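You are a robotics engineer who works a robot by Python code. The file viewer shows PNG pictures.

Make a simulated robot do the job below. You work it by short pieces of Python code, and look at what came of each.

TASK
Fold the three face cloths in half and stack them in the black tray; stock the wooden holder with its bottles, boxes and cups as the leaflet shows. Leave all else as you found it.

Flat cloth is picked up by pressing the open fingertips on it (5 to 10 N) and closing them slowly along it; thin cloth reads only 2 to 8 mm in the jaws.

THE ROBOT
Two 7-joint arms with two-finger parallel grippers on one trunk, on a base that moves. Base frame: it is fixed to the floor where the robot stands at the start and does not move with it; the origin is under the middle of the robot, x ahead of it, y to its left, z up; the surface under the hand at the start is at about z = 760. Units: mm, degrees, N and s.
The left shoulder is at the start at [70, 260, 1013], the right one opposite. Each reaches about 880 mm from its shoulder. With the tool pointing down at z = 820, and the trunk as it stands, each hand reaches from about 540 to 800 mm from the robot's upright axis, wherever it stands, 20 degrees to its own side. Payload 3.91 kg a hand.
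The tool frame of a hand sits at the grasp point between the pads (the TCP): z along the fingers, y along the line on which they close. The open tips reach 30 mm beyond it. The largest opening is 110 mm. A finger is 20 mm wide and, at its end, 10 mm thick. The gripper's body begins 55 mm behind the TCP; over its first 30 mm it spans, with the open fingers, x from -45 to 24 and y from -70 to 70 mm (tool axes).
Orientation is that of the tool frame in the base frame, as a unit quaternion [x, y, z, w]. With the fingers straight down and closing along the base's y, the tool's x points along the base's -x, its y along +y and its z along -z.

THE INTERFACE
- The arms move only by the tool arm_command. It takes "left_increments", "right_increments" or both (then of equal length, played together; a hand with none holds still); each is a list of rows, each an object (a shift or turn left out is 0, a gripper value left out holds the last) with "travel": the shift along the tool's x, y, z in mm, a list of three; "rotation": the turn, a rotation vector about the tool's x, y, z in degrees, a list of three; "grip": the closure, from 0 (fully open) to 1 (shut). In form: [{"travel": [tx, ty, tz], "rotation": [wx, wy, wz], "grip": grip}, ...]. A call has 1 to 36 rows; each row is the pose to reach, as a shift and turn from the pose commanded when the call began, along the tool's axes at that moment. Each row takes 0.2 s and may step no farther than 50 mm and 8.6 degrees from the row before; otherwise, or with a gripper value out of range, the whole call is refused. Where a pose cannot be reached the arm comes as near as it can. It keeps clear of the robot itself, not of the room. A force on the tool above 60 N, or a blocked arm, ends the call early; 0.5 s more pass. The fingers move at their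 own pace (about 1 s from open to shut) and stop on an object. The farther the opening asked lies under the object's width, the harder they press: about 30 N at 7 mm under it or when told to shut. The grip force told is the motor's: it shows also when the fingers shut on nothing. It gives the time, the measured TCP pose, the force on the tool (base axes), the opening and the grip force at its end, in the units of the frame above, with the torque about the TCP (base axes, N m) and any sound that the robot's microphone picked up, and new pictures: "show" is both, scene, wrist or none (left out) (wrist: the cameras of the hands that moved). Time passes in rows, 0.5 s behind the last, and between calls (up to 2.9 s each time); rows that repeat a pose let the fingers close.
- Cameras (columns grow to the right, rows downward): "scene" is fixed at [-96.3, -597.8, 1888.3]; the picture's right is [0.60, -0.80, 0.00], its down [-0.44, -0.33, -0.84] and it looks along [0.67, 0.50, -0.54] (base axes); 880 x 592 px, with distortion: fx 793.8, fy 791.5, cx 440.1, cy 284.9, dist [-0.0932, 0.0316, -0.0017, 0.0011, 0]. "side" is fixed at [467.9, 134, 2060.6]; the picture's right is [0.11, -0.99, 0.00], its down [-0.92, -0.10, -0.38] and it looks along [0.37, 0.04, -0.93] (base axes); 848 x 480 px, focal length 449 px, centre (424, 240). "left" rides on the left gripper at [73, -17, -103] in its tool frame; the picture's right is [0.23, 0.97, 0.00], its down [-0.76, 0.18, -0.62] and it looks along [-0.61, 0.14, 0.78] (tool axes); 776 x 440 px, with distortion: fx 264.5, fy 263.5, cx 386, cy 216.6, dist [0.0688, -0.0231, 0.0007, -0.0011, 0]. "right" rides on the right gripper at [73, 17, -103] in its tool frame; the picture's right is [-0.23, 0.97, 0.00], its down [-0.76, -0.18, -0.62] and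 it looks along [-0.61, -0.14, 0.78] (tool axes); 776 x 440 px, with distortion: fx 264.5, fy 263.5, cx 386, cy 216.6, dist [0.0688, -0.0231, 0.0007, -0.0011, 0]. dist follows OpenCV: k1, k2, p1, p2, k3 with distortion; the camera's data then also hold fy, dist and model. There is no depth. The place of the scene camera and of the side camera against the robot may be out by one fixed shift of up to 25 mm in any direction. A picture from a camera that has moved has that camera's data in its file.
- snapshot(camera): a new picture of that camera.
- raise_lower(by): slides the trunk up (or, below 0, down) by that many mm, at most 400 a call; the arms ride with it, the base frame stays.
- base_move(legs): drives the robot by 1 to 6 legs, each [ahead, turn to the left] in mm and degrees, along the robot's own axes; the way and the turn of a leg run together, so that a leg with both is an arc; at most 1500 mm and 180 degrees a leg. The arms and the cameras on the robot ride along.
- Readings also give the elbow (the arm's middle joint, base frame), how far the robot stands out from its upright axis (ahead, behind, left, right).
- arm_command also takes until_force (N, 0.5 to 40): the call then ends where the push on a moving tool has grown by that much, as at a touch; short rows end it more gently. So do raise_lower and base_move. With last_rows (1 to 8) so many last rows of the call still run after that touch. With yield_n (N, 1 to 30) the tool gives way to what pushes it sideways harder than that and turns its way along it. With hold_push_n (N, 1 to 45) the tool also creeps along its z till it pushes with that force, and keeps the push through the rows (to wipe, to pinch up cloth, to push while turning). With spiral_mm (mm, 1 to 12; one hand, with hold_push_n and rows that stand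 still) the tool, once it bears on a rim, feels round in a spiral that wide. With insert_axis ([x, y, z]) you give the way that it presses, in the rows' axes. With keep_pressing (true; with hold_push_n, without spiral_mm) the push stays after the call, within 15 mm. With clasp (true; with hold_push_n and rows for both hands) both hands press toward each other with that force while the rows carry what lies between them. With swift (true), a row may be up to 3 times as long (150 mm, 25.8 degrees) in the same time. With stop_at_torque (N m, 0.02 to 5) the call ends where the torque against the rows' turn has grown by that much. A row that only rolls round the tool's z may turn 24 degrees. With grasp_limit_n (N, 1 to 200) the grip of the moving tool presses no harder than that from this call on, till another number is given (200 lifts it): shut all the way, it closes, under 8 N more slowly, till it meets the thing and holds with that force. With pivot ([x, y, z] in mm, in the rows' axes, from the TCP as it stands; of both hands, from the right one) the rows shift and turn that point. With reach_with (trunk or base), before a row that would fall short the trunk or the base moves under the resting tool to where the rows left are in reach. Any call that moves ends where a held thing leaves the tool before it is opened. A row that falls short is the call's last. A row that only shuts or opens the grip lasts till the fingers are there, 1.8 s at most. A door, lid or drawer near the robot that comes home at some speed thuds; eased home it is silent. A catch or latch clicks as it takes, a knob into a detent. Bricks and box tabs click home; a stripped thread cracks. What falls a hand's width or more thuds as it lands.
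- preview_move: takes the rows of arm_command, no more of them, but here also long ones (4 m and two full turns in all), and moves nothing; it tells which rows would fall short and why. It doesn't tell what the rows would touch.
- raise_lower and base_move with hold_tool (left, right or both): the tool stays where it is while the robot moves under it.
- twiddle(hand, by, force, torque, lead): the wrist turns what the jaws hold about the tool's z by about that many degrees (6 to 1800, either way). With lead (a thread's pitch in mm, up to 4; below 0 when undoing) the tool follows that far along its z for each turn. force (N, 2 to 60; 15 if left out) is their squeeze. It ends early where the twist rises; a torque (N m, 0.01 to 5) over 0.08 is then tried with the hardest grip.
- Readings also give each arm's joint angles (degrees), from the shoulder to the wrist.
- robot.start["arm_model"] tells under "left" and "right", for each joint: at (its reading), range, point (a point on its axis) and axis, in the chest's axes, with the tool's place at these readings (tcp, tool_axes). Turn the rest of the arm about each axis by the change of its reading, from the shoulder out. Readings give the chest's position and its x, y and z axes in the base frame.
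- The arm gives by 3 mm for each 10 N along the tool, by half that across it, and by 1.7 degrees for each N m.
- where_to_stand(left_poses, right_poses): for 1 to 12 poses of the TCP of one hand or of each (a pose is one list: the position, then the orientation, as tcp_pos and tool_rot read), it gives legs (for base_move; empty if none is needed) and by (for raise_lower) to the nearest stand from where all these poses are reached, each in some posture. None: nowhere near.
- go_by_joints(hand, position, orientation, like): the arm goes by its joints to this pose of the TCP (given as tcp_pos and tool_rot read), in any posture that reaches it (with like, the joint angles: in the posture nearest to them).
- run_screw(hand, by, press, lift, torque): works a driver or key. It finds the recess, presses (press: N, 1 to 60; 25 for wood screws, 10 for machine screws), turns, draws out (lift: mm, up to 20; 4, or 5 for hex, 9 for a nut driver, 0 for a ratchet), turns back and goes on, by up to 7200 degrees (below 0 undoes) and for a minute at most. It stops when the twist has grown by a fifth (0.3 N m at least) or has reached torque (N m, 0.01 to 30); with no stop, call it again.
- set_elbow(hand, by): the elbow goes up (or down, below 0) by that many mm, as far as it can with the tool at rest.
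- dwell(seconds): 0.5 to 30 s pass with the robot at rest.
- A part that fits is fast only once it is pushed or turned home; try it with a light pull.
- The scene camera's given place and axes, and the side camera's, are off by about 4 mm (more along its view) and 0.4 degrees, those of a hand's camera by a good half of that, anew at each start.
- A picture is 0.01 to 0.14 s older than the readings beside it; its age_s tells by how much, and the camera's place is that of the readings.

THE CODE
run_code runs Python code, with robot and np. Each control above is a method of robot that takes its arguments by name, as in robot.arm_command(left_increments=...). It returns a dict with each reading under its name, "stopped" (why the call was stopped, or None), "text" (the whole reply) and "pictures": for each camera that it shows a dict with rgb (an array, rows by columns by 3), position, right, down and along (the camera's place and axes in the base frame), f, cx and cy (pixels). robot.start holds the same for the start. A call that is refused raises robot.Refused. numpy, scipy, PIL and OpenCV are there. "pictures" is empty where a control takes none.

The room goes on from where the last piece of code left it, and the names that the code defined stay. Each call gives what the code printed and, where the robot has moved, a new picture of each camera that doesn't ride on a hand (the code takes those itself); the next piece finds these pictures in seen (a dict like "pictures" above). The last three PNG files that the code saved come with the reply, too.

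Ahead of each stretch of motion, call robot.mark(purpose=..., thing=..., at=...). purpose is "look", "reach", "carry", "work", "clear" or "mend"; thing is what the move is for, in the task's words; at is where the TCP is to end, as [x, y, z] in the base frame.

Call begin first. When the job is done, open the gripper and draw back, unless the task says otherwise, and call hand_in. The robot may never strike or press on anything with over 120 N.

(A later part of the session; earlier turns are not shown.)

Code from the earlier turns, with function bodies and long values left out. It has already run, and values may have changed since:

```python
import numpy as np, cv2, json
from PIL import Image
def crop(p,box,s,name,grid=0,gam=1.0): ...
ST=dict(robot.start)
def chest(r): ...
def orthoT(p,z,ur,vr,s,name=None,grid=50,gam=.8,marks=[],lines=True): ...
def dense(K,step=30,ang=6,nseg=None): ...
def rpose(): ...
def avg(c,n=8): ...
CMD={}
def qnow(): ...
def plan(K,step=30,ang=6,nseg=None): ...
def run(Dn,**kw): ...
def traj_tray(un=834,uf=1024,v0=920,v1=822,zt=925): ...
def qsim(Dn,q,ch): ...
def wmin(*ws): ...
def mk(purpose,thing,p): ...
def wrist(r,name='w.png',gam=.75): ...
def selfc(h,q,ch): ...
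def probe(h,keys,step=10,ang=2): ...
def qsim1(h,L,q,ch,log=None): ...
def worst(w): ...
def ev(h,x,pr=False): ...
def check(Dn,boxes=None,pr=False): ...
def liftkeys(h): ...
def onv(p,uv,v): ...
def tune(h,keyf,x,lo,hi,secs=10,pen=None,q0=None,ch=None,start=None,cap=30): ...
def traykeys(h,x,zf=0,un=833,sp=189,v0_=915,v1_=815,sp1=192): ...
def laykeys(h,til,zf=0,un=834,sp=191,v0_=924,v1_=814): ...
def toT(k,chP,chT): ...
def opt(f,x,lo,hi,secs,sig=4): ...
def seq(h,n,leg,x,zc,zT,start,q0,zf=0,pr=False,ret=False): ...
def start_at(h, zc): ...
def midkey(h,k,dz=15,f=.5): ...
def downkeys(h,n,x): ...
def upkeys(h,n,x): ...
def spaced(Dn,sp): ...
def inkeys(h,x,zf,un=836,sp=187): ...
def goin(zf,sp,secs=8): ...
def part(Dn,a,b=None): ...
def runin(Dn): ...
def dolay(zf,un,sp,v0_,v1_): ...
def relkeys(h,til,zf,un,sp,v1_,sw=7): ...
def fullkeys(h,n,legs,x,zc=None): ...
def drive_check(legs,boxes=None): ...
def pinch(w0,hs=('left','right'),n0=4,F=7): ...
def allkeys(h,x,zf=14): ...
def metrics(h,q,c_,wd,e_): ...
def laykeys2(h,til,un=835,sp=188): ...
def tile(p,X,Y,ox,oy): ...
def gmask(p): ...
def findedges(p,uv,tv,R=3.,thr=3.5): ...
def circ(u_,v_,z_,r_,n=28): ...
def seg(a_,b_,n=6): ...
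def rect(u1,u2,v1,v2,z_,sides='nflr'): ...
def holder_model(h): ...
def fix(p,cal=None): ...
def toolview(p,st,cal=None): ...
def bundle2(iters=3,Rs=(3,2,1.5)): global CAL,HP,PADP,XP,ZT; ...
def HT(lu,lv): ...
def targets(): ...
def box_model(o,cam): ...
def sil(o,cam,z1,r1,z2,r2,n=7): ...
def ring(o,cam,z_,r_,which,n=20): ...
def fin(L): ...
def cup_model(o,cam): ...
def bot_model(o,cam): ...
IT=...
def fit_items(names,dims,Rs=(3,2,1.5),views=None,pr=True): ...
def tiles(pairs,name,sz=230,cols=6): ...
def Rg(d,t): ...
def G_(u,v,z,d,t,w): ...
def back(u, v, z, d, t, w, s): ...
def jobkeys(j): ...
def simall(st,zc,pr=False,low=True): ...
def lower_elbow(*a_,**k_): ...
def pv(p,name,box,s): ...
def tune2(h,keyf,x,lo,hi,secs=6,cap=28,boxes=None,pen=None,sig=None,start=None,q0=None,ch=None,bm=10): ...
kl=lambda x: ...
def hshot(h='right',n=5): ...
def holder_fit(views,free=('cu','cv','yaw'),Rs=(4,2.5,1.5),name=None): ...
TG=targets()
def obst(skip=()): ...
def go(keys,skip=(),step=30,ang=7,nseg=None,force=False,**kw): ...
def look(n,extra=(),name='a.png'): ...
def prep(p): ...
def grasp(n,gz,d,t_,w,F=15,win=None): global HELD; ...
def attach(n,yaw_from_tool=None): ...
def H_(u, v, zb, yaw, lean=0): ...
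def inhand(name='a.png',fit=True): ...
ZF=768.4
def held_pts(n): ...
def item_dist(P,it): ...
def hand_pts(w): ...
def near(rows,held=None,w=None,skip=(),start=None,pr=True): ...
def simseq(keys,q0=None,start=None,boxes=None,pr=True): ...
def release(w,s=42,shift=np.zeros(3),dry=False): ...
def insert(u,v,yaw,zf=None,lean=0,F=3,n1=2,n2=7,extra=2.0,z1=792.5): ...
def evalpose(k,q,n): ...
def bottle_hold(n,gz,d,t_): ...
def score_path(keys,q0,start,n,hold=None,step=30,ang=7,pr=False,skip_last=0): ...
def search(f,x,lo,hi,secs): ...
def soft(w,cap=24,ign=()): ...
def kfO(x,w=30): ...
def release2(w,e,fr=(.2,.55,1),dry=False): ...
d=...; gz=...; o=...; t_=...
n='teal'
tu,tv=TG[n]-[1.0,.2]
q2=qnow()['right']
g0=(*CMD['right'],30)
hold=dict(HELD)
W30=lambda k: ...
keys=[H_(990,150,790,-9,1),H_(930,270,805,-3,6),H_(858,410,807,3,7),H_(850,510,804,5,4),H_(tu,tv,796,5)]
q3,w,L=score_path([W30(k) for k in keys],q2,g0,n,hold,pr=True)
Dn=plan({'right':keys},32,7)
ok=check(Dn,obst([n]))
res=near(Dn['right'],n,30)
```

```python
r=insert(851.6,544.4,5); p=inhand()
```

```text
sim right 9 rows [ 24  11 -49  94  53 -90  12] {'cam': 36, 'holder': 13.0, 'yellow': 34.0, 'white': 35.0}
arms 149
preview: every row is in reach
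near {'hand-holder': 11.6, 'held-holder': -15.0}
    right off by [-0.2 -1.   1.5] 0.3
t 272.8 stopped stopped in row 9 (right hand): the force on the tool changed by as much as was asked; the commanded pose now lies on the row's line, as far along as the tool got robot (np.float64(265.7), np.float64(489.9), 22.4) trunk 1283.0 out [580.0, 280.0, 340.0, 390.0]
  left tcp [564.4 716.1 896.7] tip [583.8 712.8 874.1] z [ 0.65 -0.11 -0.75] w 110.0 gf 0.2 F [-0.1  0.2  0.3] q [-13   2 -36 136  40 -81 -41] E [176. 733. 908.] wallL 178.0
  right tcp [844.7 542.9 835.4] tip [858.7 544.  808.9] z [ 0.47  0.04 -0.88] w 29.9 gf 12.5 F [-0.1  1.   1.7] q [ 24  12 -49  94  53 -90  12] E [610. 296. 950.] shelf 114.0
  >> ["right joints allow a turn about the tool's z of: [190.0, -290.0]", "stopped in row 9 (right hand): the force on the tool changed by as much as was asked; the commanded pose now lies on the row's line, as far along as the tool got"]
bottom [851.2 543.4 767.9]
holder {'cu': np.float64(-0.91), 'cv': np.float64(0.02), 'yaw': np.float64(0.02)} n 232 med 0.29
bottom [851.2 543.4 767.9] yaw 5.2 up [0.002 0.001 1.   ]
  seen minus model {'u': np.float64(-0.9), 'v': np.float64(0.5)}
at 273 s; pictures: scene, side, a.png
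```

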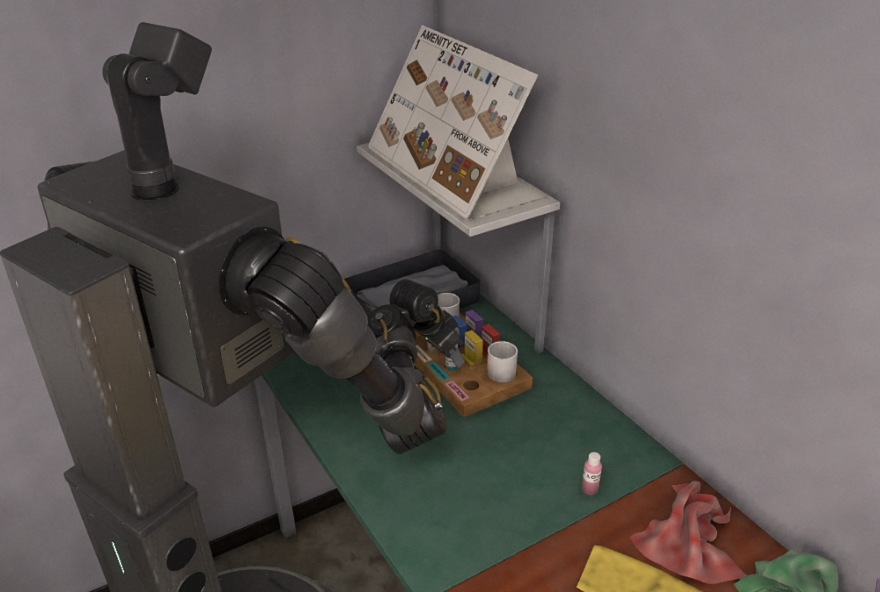

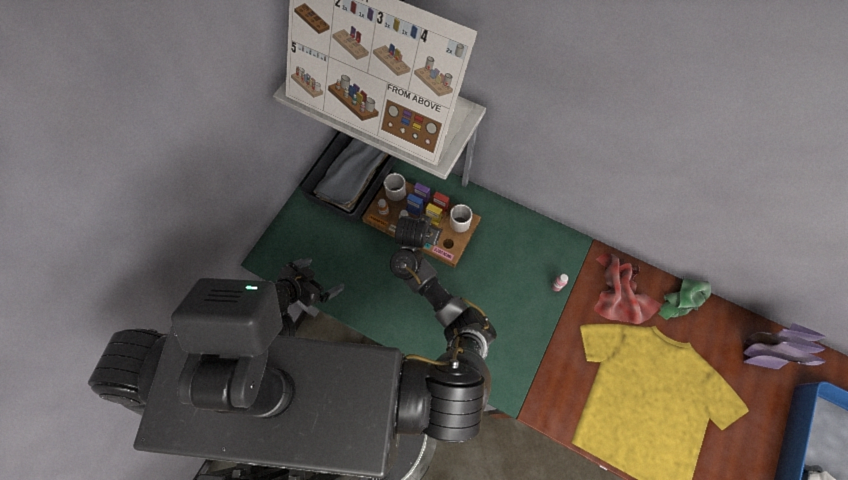

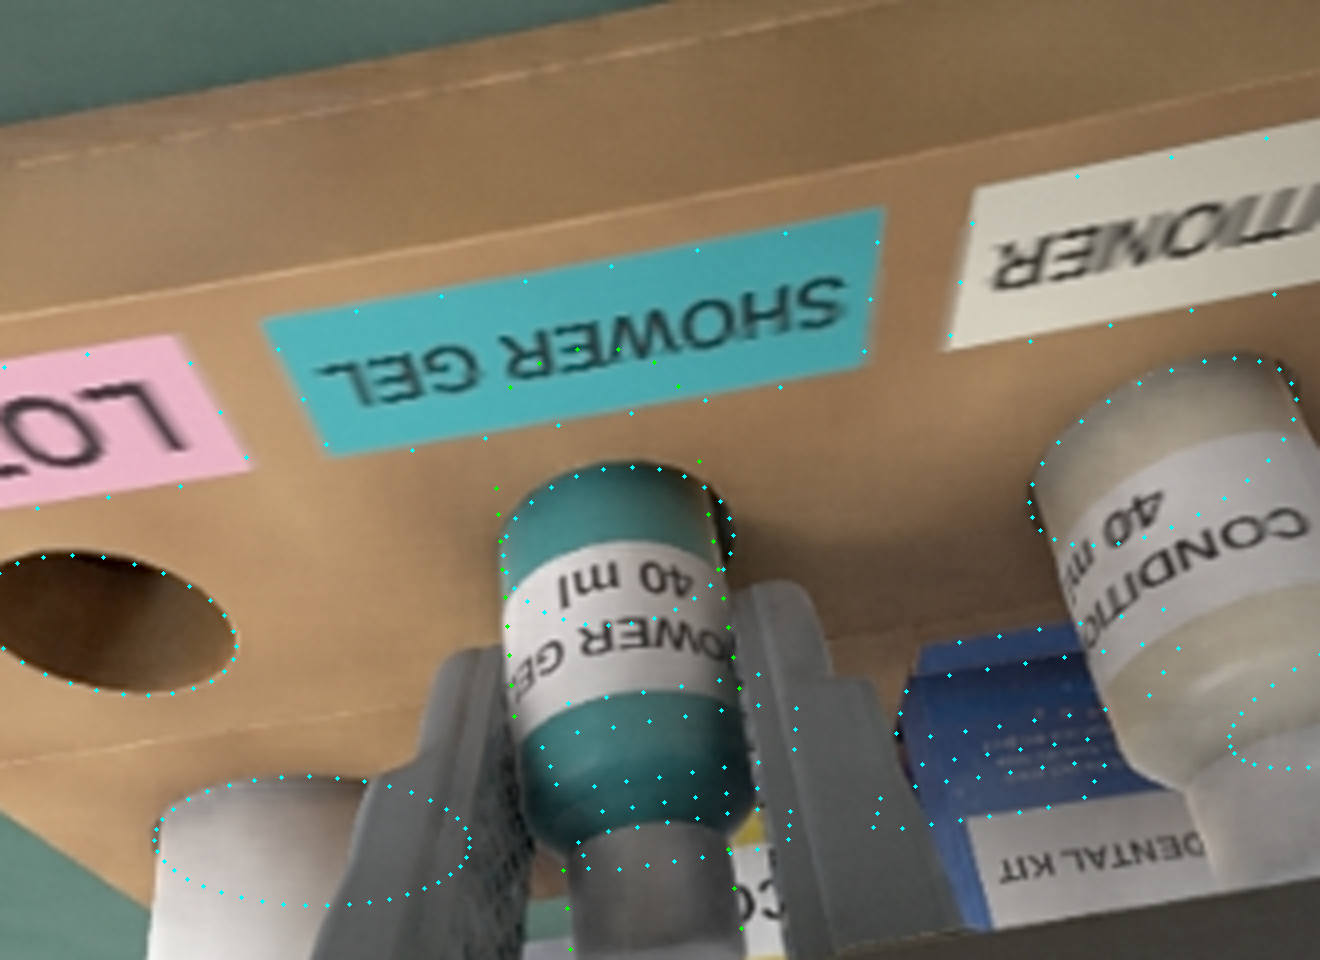

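```python
IT['teal'].update(u=851.4,v=543.9,z=ZF)
q0=qnow()['right']; ch=chest(ST); st=(*CMD['right'],46); n='pink'; o=IT[n]; gz=814; tu,tv=TG[n]-[.9,.2]
def seqP(x):
    e=G_(x[0],544,878,x[1],x[2],46); d,t_=x[3],x[4]
    pre=back(o['u'],o['v'],gz+22,d,t_+2,50,48)
    return [[e],[G_(x[5],440,x[6],x[7],x[8],48),pre],[G_(o['u'],o['v'],gz,d,t_,44)],[G_(890,143,844,d,t_+1,30),G_(862,330,860,x[9],t_+x[10],30),G_(852,430,858,x[11],t_+x[10]*.5,30),G_(tu,tv,850,x[11],t_,30)],[G_(tu,tv,822,x[11],t_,30)],[G_(825,tv,876,x[11],t_+5,60)]]
def costP(x,pr=False):
    q=q0; s=st; c=0
    for i,seg_ in enumerate(seqP(x)):
        L=dense({'right':[s]+seg_},35,7)['right']; lg=[]; qe,w=qsim1('right',L,q,ch,lg); Q=np.array([q]+[l[0] for l in lg]); trav=np.abs(np.diff(Q,axis=0)).sum(0)
        c+=soft(w,24)-.15*trav.sum()
        if pr: print(qe.round().astype(int),'travel',trav.round().astype(int),{k:v for k,v in w.items() if v<30})
        q=qe; s=seg_[-1]
    return c
x0=[834,5,34,-5,32,850,886,0,36,0,4,5]; costP(x0,True)
x,fx=search(costP,x0,[828,-3,28,-20,27,820,882,-15,28,-15,0,-5],[845,15,42,10,36,875,900,20,45,20,8,15],40); print(x.round()); costP(x,True); xP=x
```

```text
[  38   22  -75  106   58 -100   31] travel [14 11 25 12  5 10 19] {}
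[  9  12  25 111  84 -96 -79] travel [ 39  46 100  22  26   9 113] {'marg': 10, 'cam': 15}
[  36   -7   69   98   59  -73 -106] travel [27 19 44 13 25 22 26] {'marg': 23}
[ 27  24 -60 106  77 -94   0] travel [ 51  44 129  26  32  21 117] {'marg': 10, 'cam': 21}
[ 18  15 -44 102  75 -85 -14] travel [ 9  9 16  4  2 10 14] {}
[ 45  34 -94 116  76 -98  31] travel [28 19 50 14 16 13 45] {'marg': 12, 'cam': 28}
[841.  13.  30. -11.  29. 875. 882.  16.  45.  10.   2.  15.]
[ 28  17 -54 106  53 -98  11] travel [ 4  6  5 12  1  8  1] {'cam': 25}
[  7   5  36 114  29 -93 -32] travel [33 26 90 20 28 45 44] {}
[ 14   0  45 101  27 -82 -42] travel [ 7  5  9 13  2 11  9] {}
[ 11  12 -23 110  28 -90   4] travel [19 16 68 23  9 10 47] {'cam': 24}
[  8   9 -20 106  27 -85   2] travel [2 3 3 4 0 5 3] {}
[ 12  23 -38 119  32 -91  17] travel [ 4 14 17 13  5  6 16] {}
at 273 s; pictures: none, as the robot has not moved
```

```python
S=seqP(xP)
r=release2(46,S[0][0])
if r:
    Dn=plan({'right':S[1]},36,7); ok=check(Dn,obst()); res=near(Dn['right'])
    if ok and min(res.values())>6:
        mk('reach','lotion bottle',S[2][0][0]); run(Dn); pK=look('pink')
```

```text
sim right 4 rows [ 28  17 -54 106  52 -98  11] {'cam': 25, 'holder': 15.0, 'yellow': 33.0, 'cup1': 33.0, 'white': 19.0}
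arms 150
preview: every row is in reach
near {'hand-white': 21.7, 'hand-teal': 6.3, 'hand-holder': 13.0}
t 274.3 stopped None robot (np.float64(265.7), np.float64(489.9), 22.4) trunk 1283.0 out [570.0, 280.0, 340.0, 420.0]
  left tcp [564.5 716.  896.8] tip [583.9 712.7 874.2] z [ 0.65 -0.11 -0.75] w 110.0 gf 0.0 F [-0.1  0.2  0.2] q [-13   2 -36 136  40 -81 -41] E [176. 733. 908.] wallL 178.0
  right tcp [833.2 542.4 891.4] tip [847.8 545.7 865.4] z [ 0.48  0.11 -0.87] w 45.9 gf 0.0 F [0.4 1.  1.3] q [ 28  18 -54 106  52 -98  12] E [638. 267. 967.] shelf 88.0
  >> ["right joints allow a turn about the tool's z of: [170.0, -250.0]"]
sim right 13 rows [  8   5  37 114  29 -93 -32] {'cam': 30, 'body': 36, 'yellow': 39.0, 'cup1': 19.0, 'teal': 8.0, 'pink': 18.0}
arms 184
preview: every row is in reach
near {'hand-cup1': 24.0, 'hand-teal': 6.3, 'hand-pink': 18.5}
t 277.5 stopped None robot (np.float64(265.7), np.float64(489.9), 22.4) trunk 1283.4 out [450.0, 280.0, 340.0, 600.0]
  left tcp [564.2 716.1 896.8] tip [583.6 712.8 874.2] z [ 0.65 -0.11 -0.75] w 110.0 gf 0.1 F [0.1 0.1 0.3] q [-13   2 -36 136  41 -81 -42] E [176. 733. 908.] wallL 178.0
  right tcp [860.3 137.3 890.6] tip [875.5 134.5 864.9] z [ 0.5  -0.09 -0.86] w 49.0 gf 0.1 F [-0.1  0.9  1.8] q [  7   5  36 115  31 -93 -33] E [515. 255. 914.] wallB 200.0
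  >> ["right joints allow a turn about the tool's z of: [230.0, -190.0]"]
pink {'u': 893.6, 'v': 131.7} [(36, 0.7)]
{}
  moved {'u': -0.5, 'v': 0.2}
at 277 s; pictures: scene, side, a.png
```

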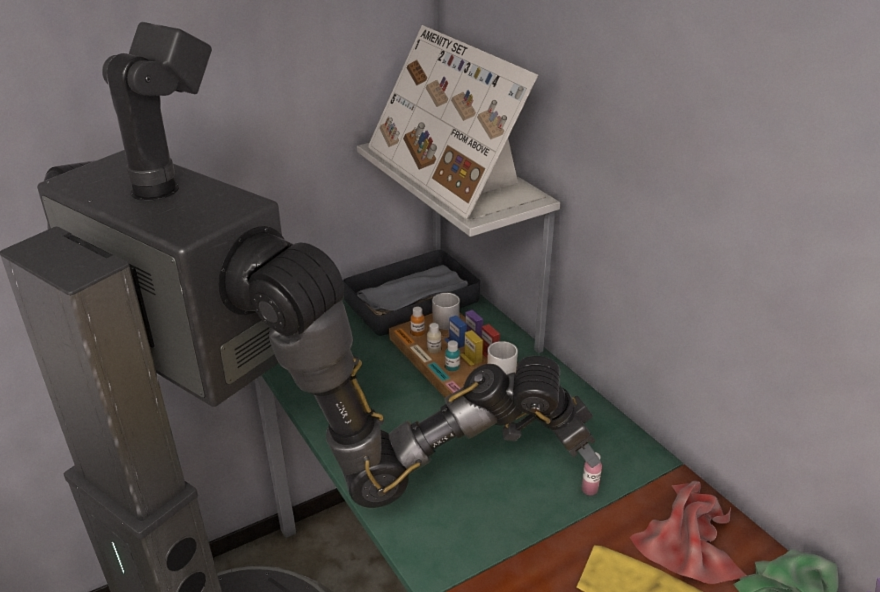

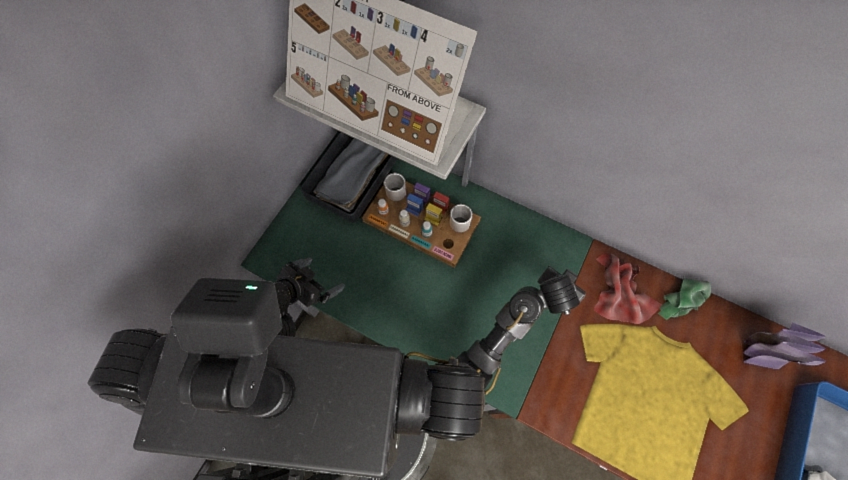

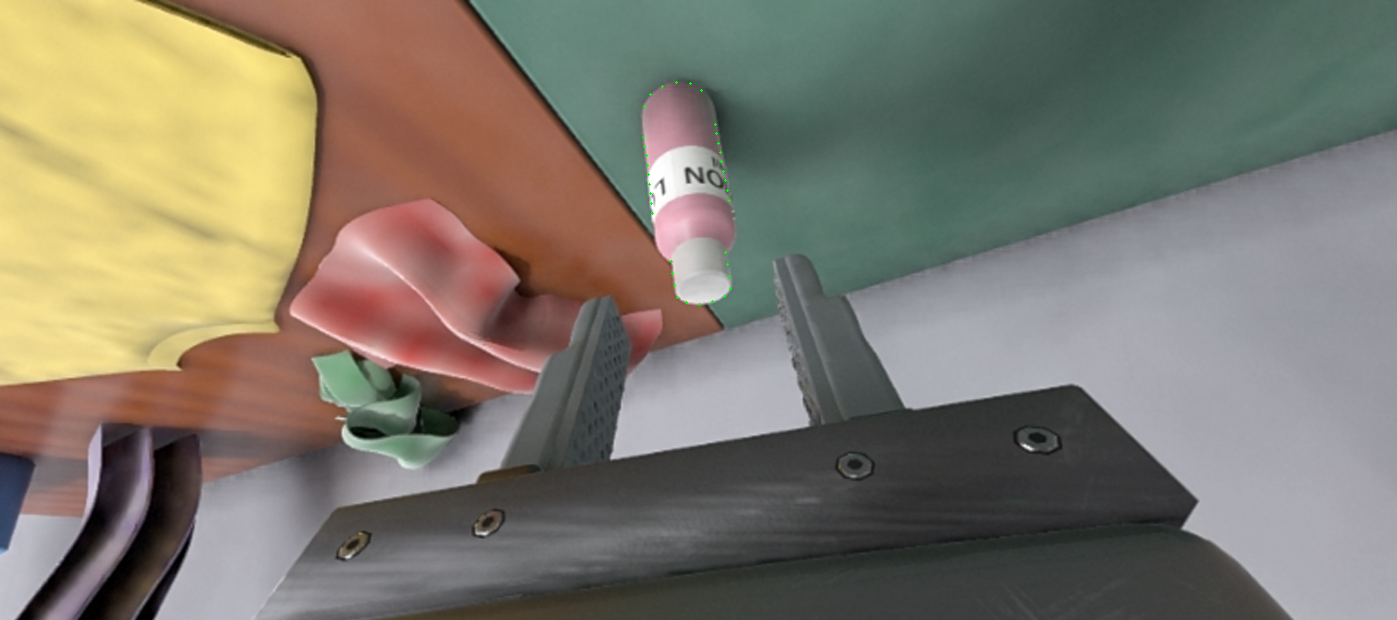

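```python
r=grasp('pink',814,-11,29,50,F=15,win=44); HELD['label']='lotion bottle'
if r and 27<ST['right_gripper_width']<33:
    pK2=look('pink',name='c.png'); attach('pink',-11)
    n='pink'; tu,tv=TG[n]-[.9,.3]
    keys=[H_(890,143,790,-10,1),H_(862,330,806,10,2),H_(852,430,804,14,1),H_(tu,tv,796,15)]
    Dn=plan({'right':keys},32,7); ok=check(Dn,obst([n])); res=near(Dn['right'],n,30)
    if ok and min([v for k,v in res.items() if k!='held-holder'])>10:
        mk('carry','lotion bottle into its hole',H_(tu,tv,ZF,15)[0]); run(Dn); p=inhand(); orthoT(p,790.5,(815,890),(414,526),11,'b.png',grid=10,lines=False,marks=[(*TG[n],16.56)]);
```

```text
sim right 7 rows [ 14   0  45 101  28 -81 -42] {'cam': 39, 'body': 37}
arms 265
preview: every row is in reach
t 279.9 stopped None robot (np.float64(265.7), np.float64(489.9), 22.4) trunk 1283.4 out [470.0, 280.0, 340.0, 610.0]
  left tcp [564.4 716.1 896.8] tip [583.8 712.8 874.2] z [ 0.65 -0.11 -0.75] w 110.0 gf 0.1 F [0.1 0.3 0.1] q [-13   2 -36 136  41 -81 -42] E [176. 733. 908.] wallL 178.0
  right tcp [885.  133.7 827.1] tip [899.3 131.  800.9] z [ 0.48 -0.09 -0.87] w 29.9 gf 13.7 F [0.1 0.8 1.5] q [ 14   0  45 101  27 -82 -40] E [540. 302. 921.] wallB 178.0
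  >> ["right joints allow a turn about the tool's z of: [340.0, -290.0]"]
pink {'u': 893.5, 'v': 132.2} [(18, 0.6)]
{}
  moved {'u': -0.1, 'v': 0.5}
bottom in tool [24.8  0.  62.5]
sim right 14 rows [ 10  12 -23 110  26 -90   6] {'cam': 25, 'body': 36, 'cup1': 33.0}
arms 222
preview: every row is in reach
near {'held-holder': 5.0}
t 283.2 stopped None robot (np.float64(265.7), np.float64(489.9), 22.4) trunk 1283.4 out [550.0, 280.0, 340.0, 390.0]
  left tcp [564.3 716.3 896.7] tip [583.7 713.  874.1] z [ 0.65 -0.11 -0.75] w 110.0 gf 0.0 F [0.1 0.  0.3] q [-13   2 -36 136  41 -81 -42] E [176. 733. 908.] wallL 177.0
  right tcp [843.1 468.  863.2] tip [857.2 471.7 837. ] z [ 0.47  0.13 -0.87] w 29.9 gf 13.7 F [0.  1.  0.7] q [ 10  12 -22 110  24 -90   8] E [541. 252. 922.] shelf 111.0
  >> ["right joints allow a turn about the tool's z of: [200.0, -240.0]"]
holder {'cu': np.float64(-1.13), 'cv': np.float64(0.55), 'yaw': np.float64(0.02)} n 222 med 0.34
bottom [851.5 470.4 796.5] yaw 14.7 up [-0.002 -0.003  1.   ]
  seen minus model {'u': np.float64(0.2), 'v': np.float64(0.3)}
at 283 s; pictures: scene, side, c.png, a.png, b.png
```

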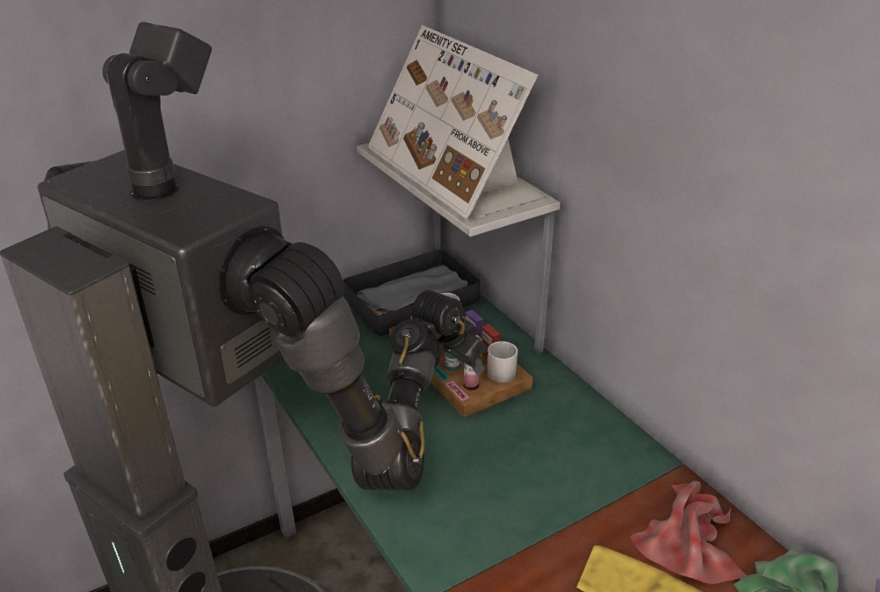

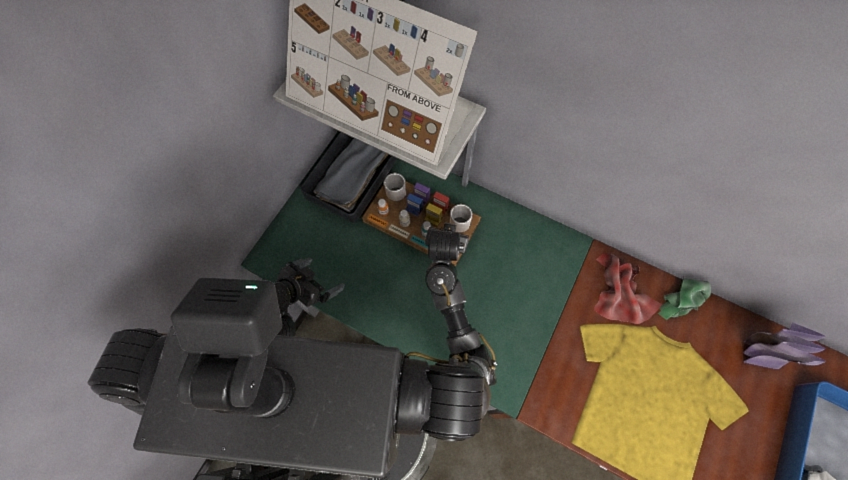

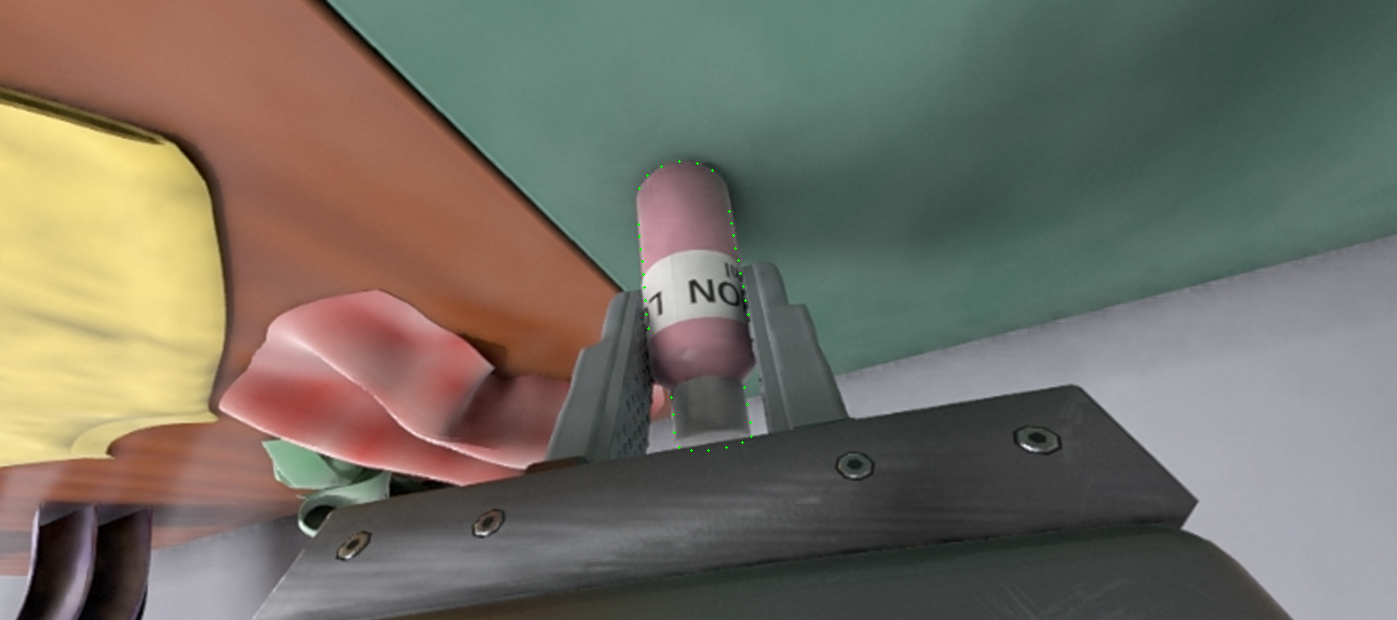

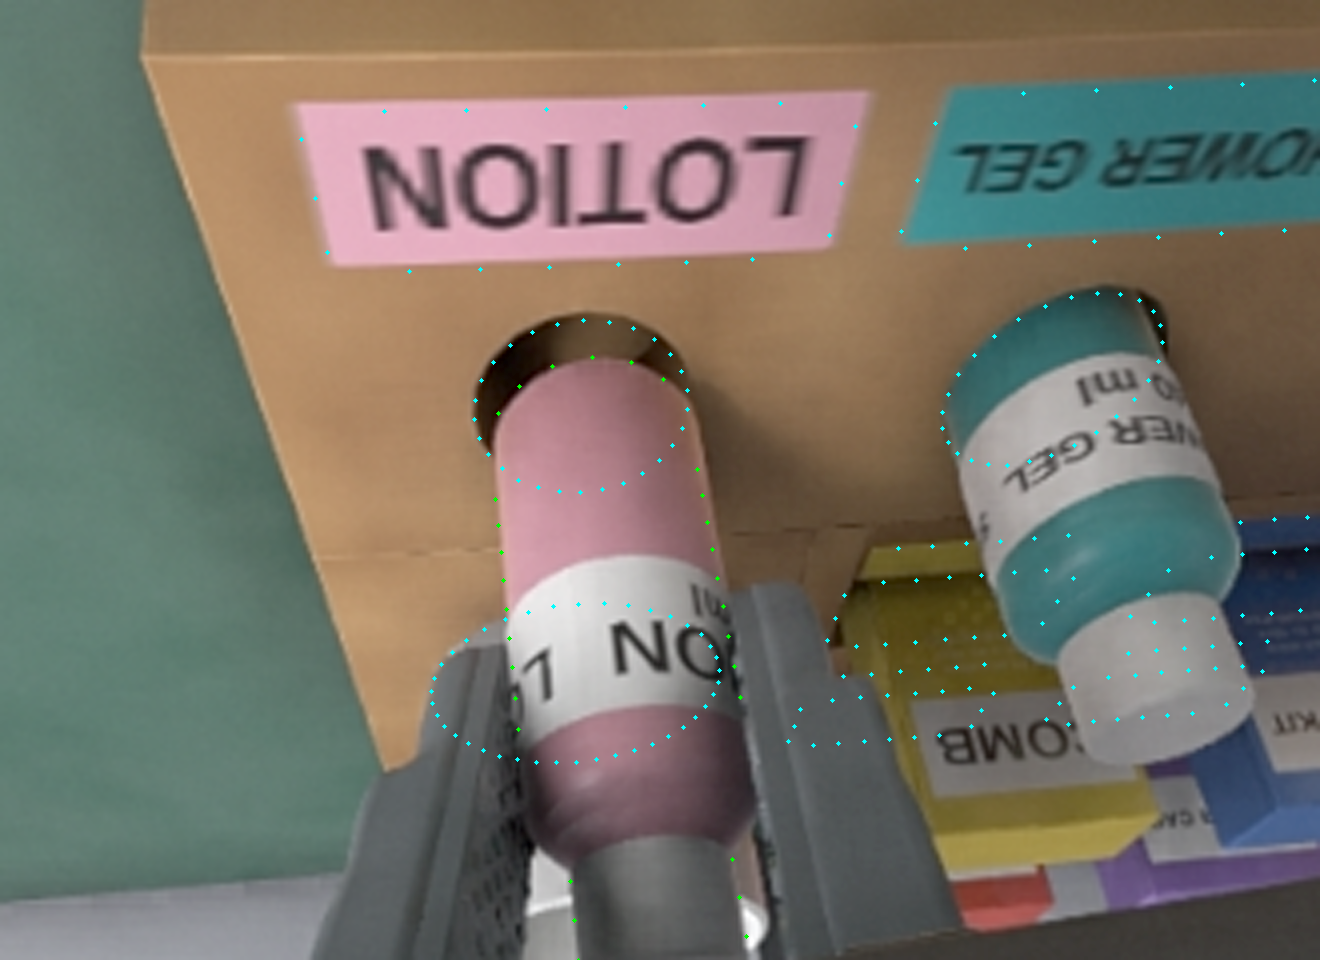

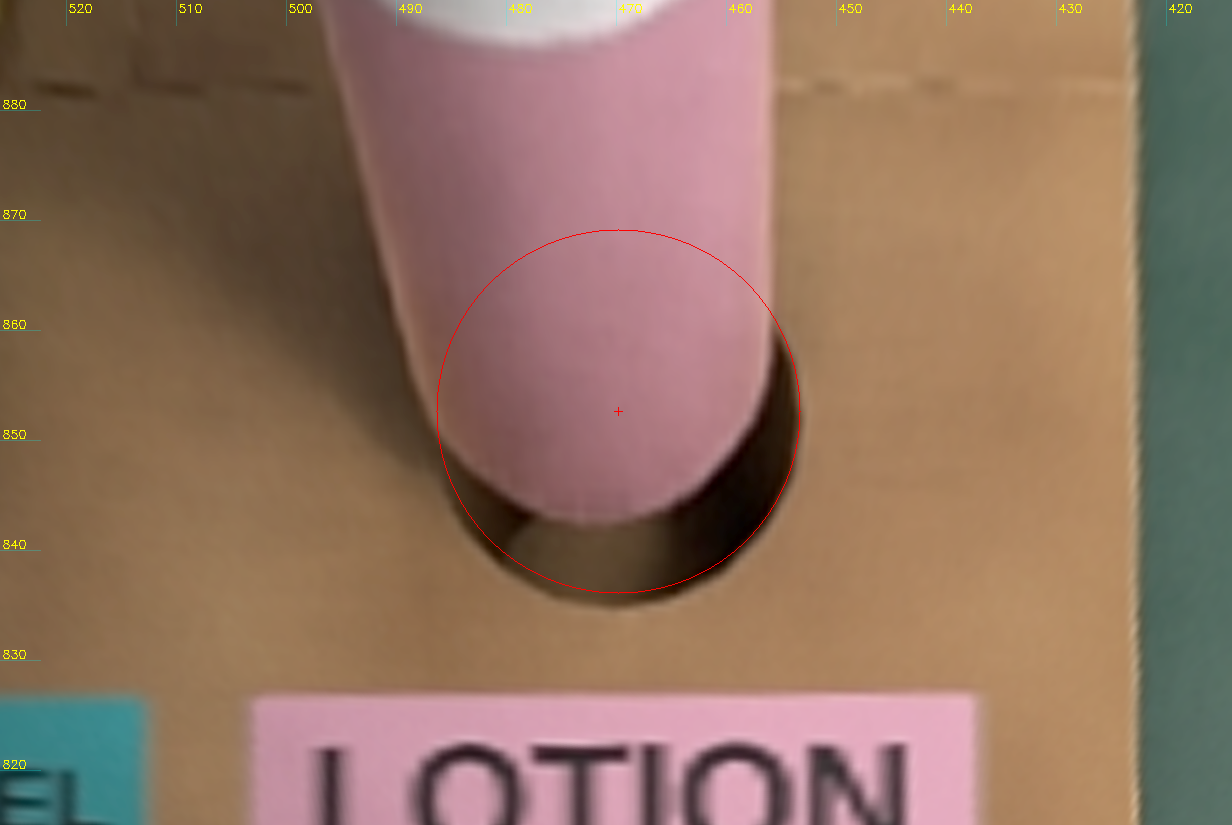

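```python
r=insert(851.7,469.2,15); p=inhand()
```

```text
sim right 9 rows [  8   9 -19 106  23 -85   5] {'cam': 38, 'holder': 13.0, 'cup1': 33.0}
arms 219
preview: every row is in reach
near {'hand-holder': 11.0, 'held-holder': -15.0}
    right off by [-0.   0.5  1.5] 0.4
t 285.9 stopped stopped in row 9 (right hand): the force on the tool changed by as much as was asked; the commanded pose now lies on the row's line, as far along as the tool got robot (np.float64(265.7), np.float64(489.9), 22.4) trunk 1283.3 out [550.0, 280.0, 340.0, 380.0]
  left tcp [564.3 716.1 896.7] tip [583.7 712.7 874.1] z [ 0.65 -0.11 -0.75] w 110.0 gf 0.1 F [0.1 0.  0.3] q [-13   2 -36 136  41 -81 -42] E [176. 733. 908.] wallL 178.0
  right tcp [843.4 467.3 834.6] tip [857.5 471.1 808.4] z [ 0.47  0.13 -0.87] w 29.9 gf 13.1 F [0.3 0.8 1.7] q [  8  10 -20 107  23 -85   6] E [524. 260. 916.] shelf 130.0
  >> ["right joints allow a turn about the tool's z of: [160.0, -310.0]", "stopped in row 9 (right hand): the force on the tool changed by as much as was asked; the commanded pose now lies on the row's line, as far along as the tool got"]
bottom [851.8 469.8 767.9]
holder {'cu': np.float64(-1.11), 'cv': np.float64(0.31), 'yaw': np.float64(-0.01)} n 218 med 0.37
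bottom [851.8 469.8 767.9] yaw 14.7 up [-0.002 -0.003  1.   ]
  seen minus model {'u': np.float64(0.2), 'v': np.float64(-0.1)}
at 286 s; pictures: scene, side, a.png
```

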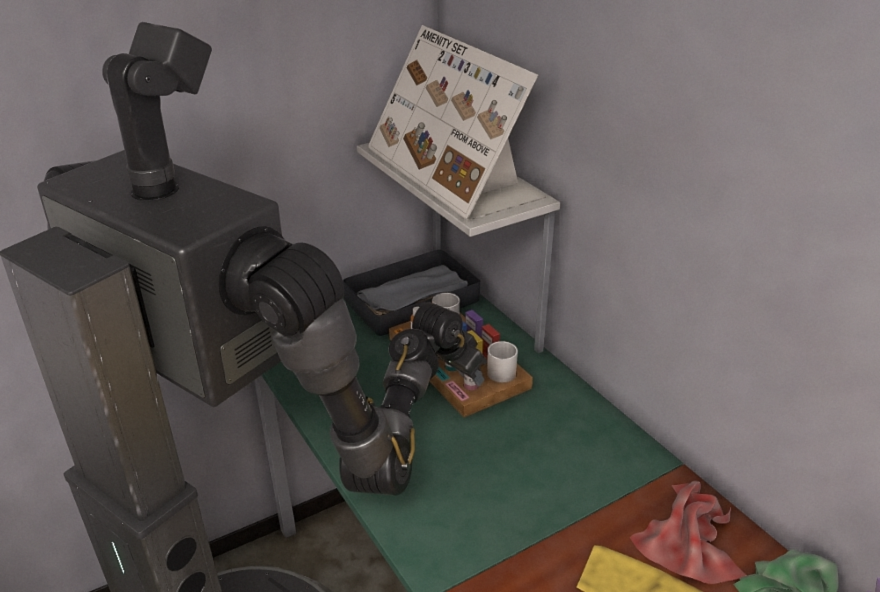

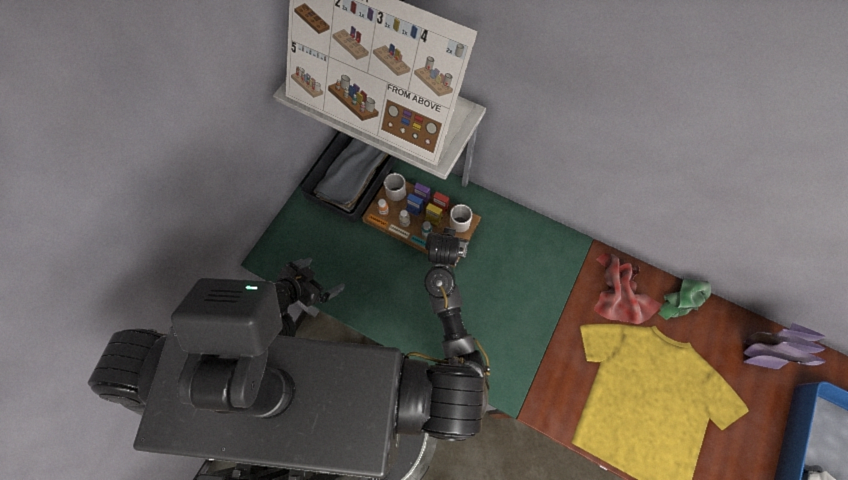

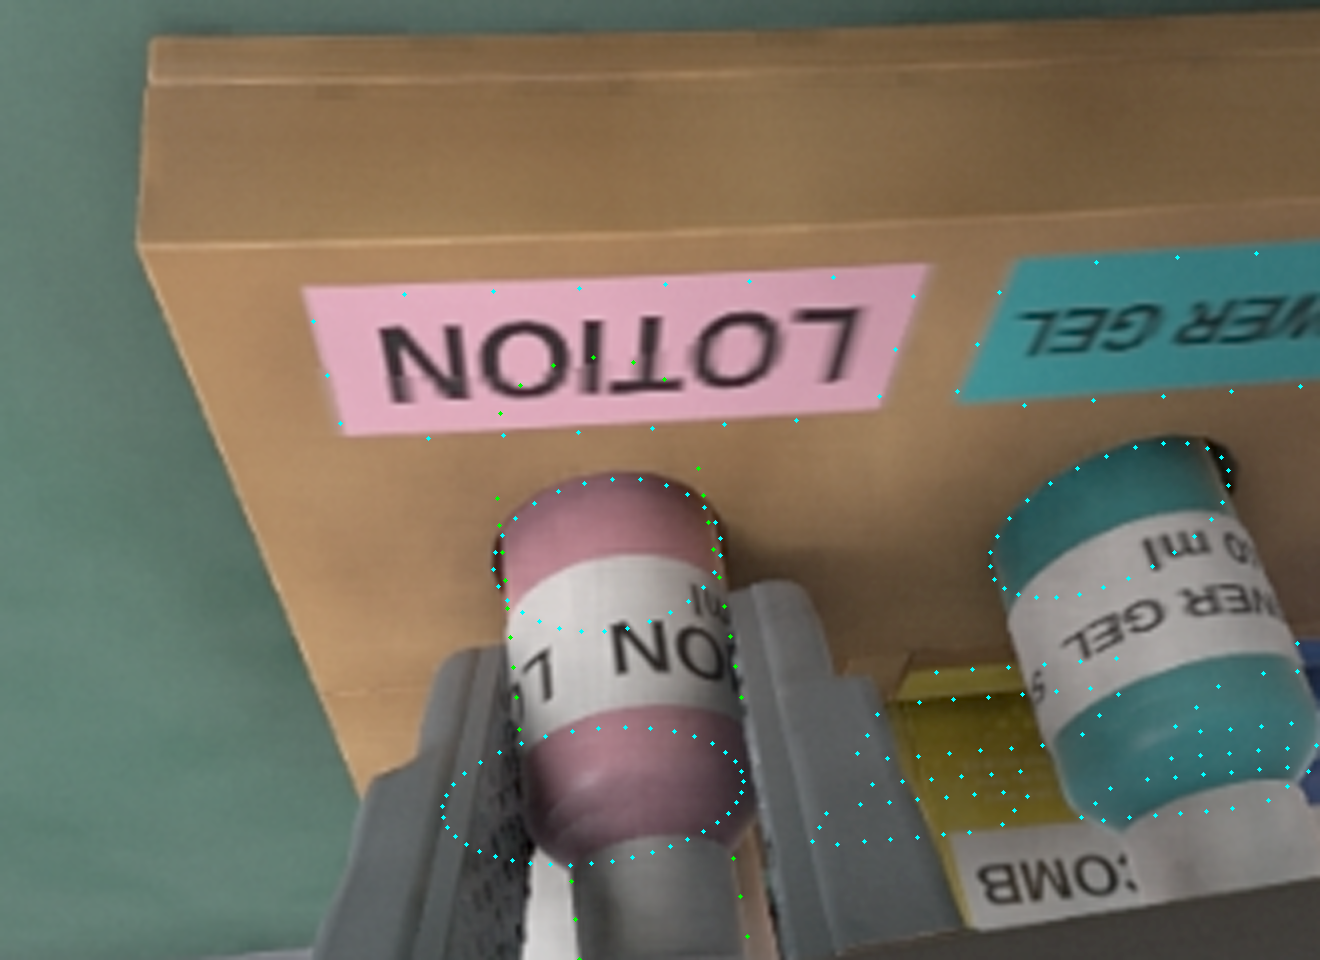

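```python
IT['pink'].update(u=851.8,v=469.9,z=ZF)
q0=qnow()['right']; ch=chest(ST); p0,R0=CMD['right']; st=(p0,R0,46)
kf=lambda x:[G_(826,463,876,15,x[0],50),G_(*x[1:],110)]
def f(x):
    q,w,L=score_path(kf(x),q0,st,'pink',step=32)
    return soft(w,24,('pink','holder'))-.004*((x[1]-760)**2+(x[2]-330)**2+(x[3]-935)**2+(x[4]-20)**2*3+(x[5]-45)**2*3)
x,fx=search(f,[36,760,330,935,20,48],[30,730,260,910,0,35],[40,800,380,970,35,65],10); print(x.round())
score_path(kf(x),q0,st,'pink',pr=True)
L=dense({'right':[st]+kf(x)},32,7,[3,6])['right']
Dn={'right':[st]+L}; ok=check(Dn,obst(['pink'])); res=near(Dn['right'])
if ok and min(res.values())>4:
    mk('clear','lotion bottle and the stocked holder',L[-1][0]); run(Dn)
    pF=hshot(); sc=avg('scene',8); sd=avg('side',8)
    Image.fromarray(np.ascontiguousarray(cv2.resize((255*(pF['rgb']/255.)**.8).astype(np.uint8),None,fx=1.8,fy=1.8,interpolation=cv2.INTER_CUBIC))[::-1,::-1]).save('a.png')
    crop(sc,(330,240,560,430),5,'b.png'); crop(sd,(290,125,500,280),6,'c.png');
```

```text
[ 40. 774. 330. 921.  20.  49.]
    8 rows [-18  46 -10 140 -14 -66  61] {'marg': 23, 'teal': 26.0, 'pink': 7.0}
sim right 10 rows [-14  55 -27 140  12 -66  50] {'marg': 23, 'holder': 14.0, 'cup1': 27.0, 'teal': 21.0}
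arms 212
preview: every row is in reach
near {'hand-teal': 21.3, 'hand-pink': 7.3, 'hand-holder': 12.4}
t 289.0 stopped None robot (np.float64(265.7), np.float64(489.9), 22.4) trunk 1282.4 out [430.0, 280.0, 340.0, 610.0]
  left tcp [564.8 716.6 896.4] tip [584.2 713.2 873.8] z [ 0.65 -0.11 -0.75] w 110.0 gf 0.0 F [0.1 0.3 0. ] q [-13   3 -35 136  39 -81 -40] E [175. 734. 908.] wallL 177.0
  right tcp [764.  326.4 930.6] tip [785.2 334.1 910.8] z [ 0.71  0.26 -0.66] w 110.0 gf 0.0 F [0.5 2.2 1.7] q [-18  47  -9 140 -16 -66  63] E [ 485.    5. 1023.] shelf 236.0
  >> ["right joints allow a turn about the tool's z of: [130.0, -260.0]"]
at 289 s; pictures: scene, side, a.png, b.png, c.png
```

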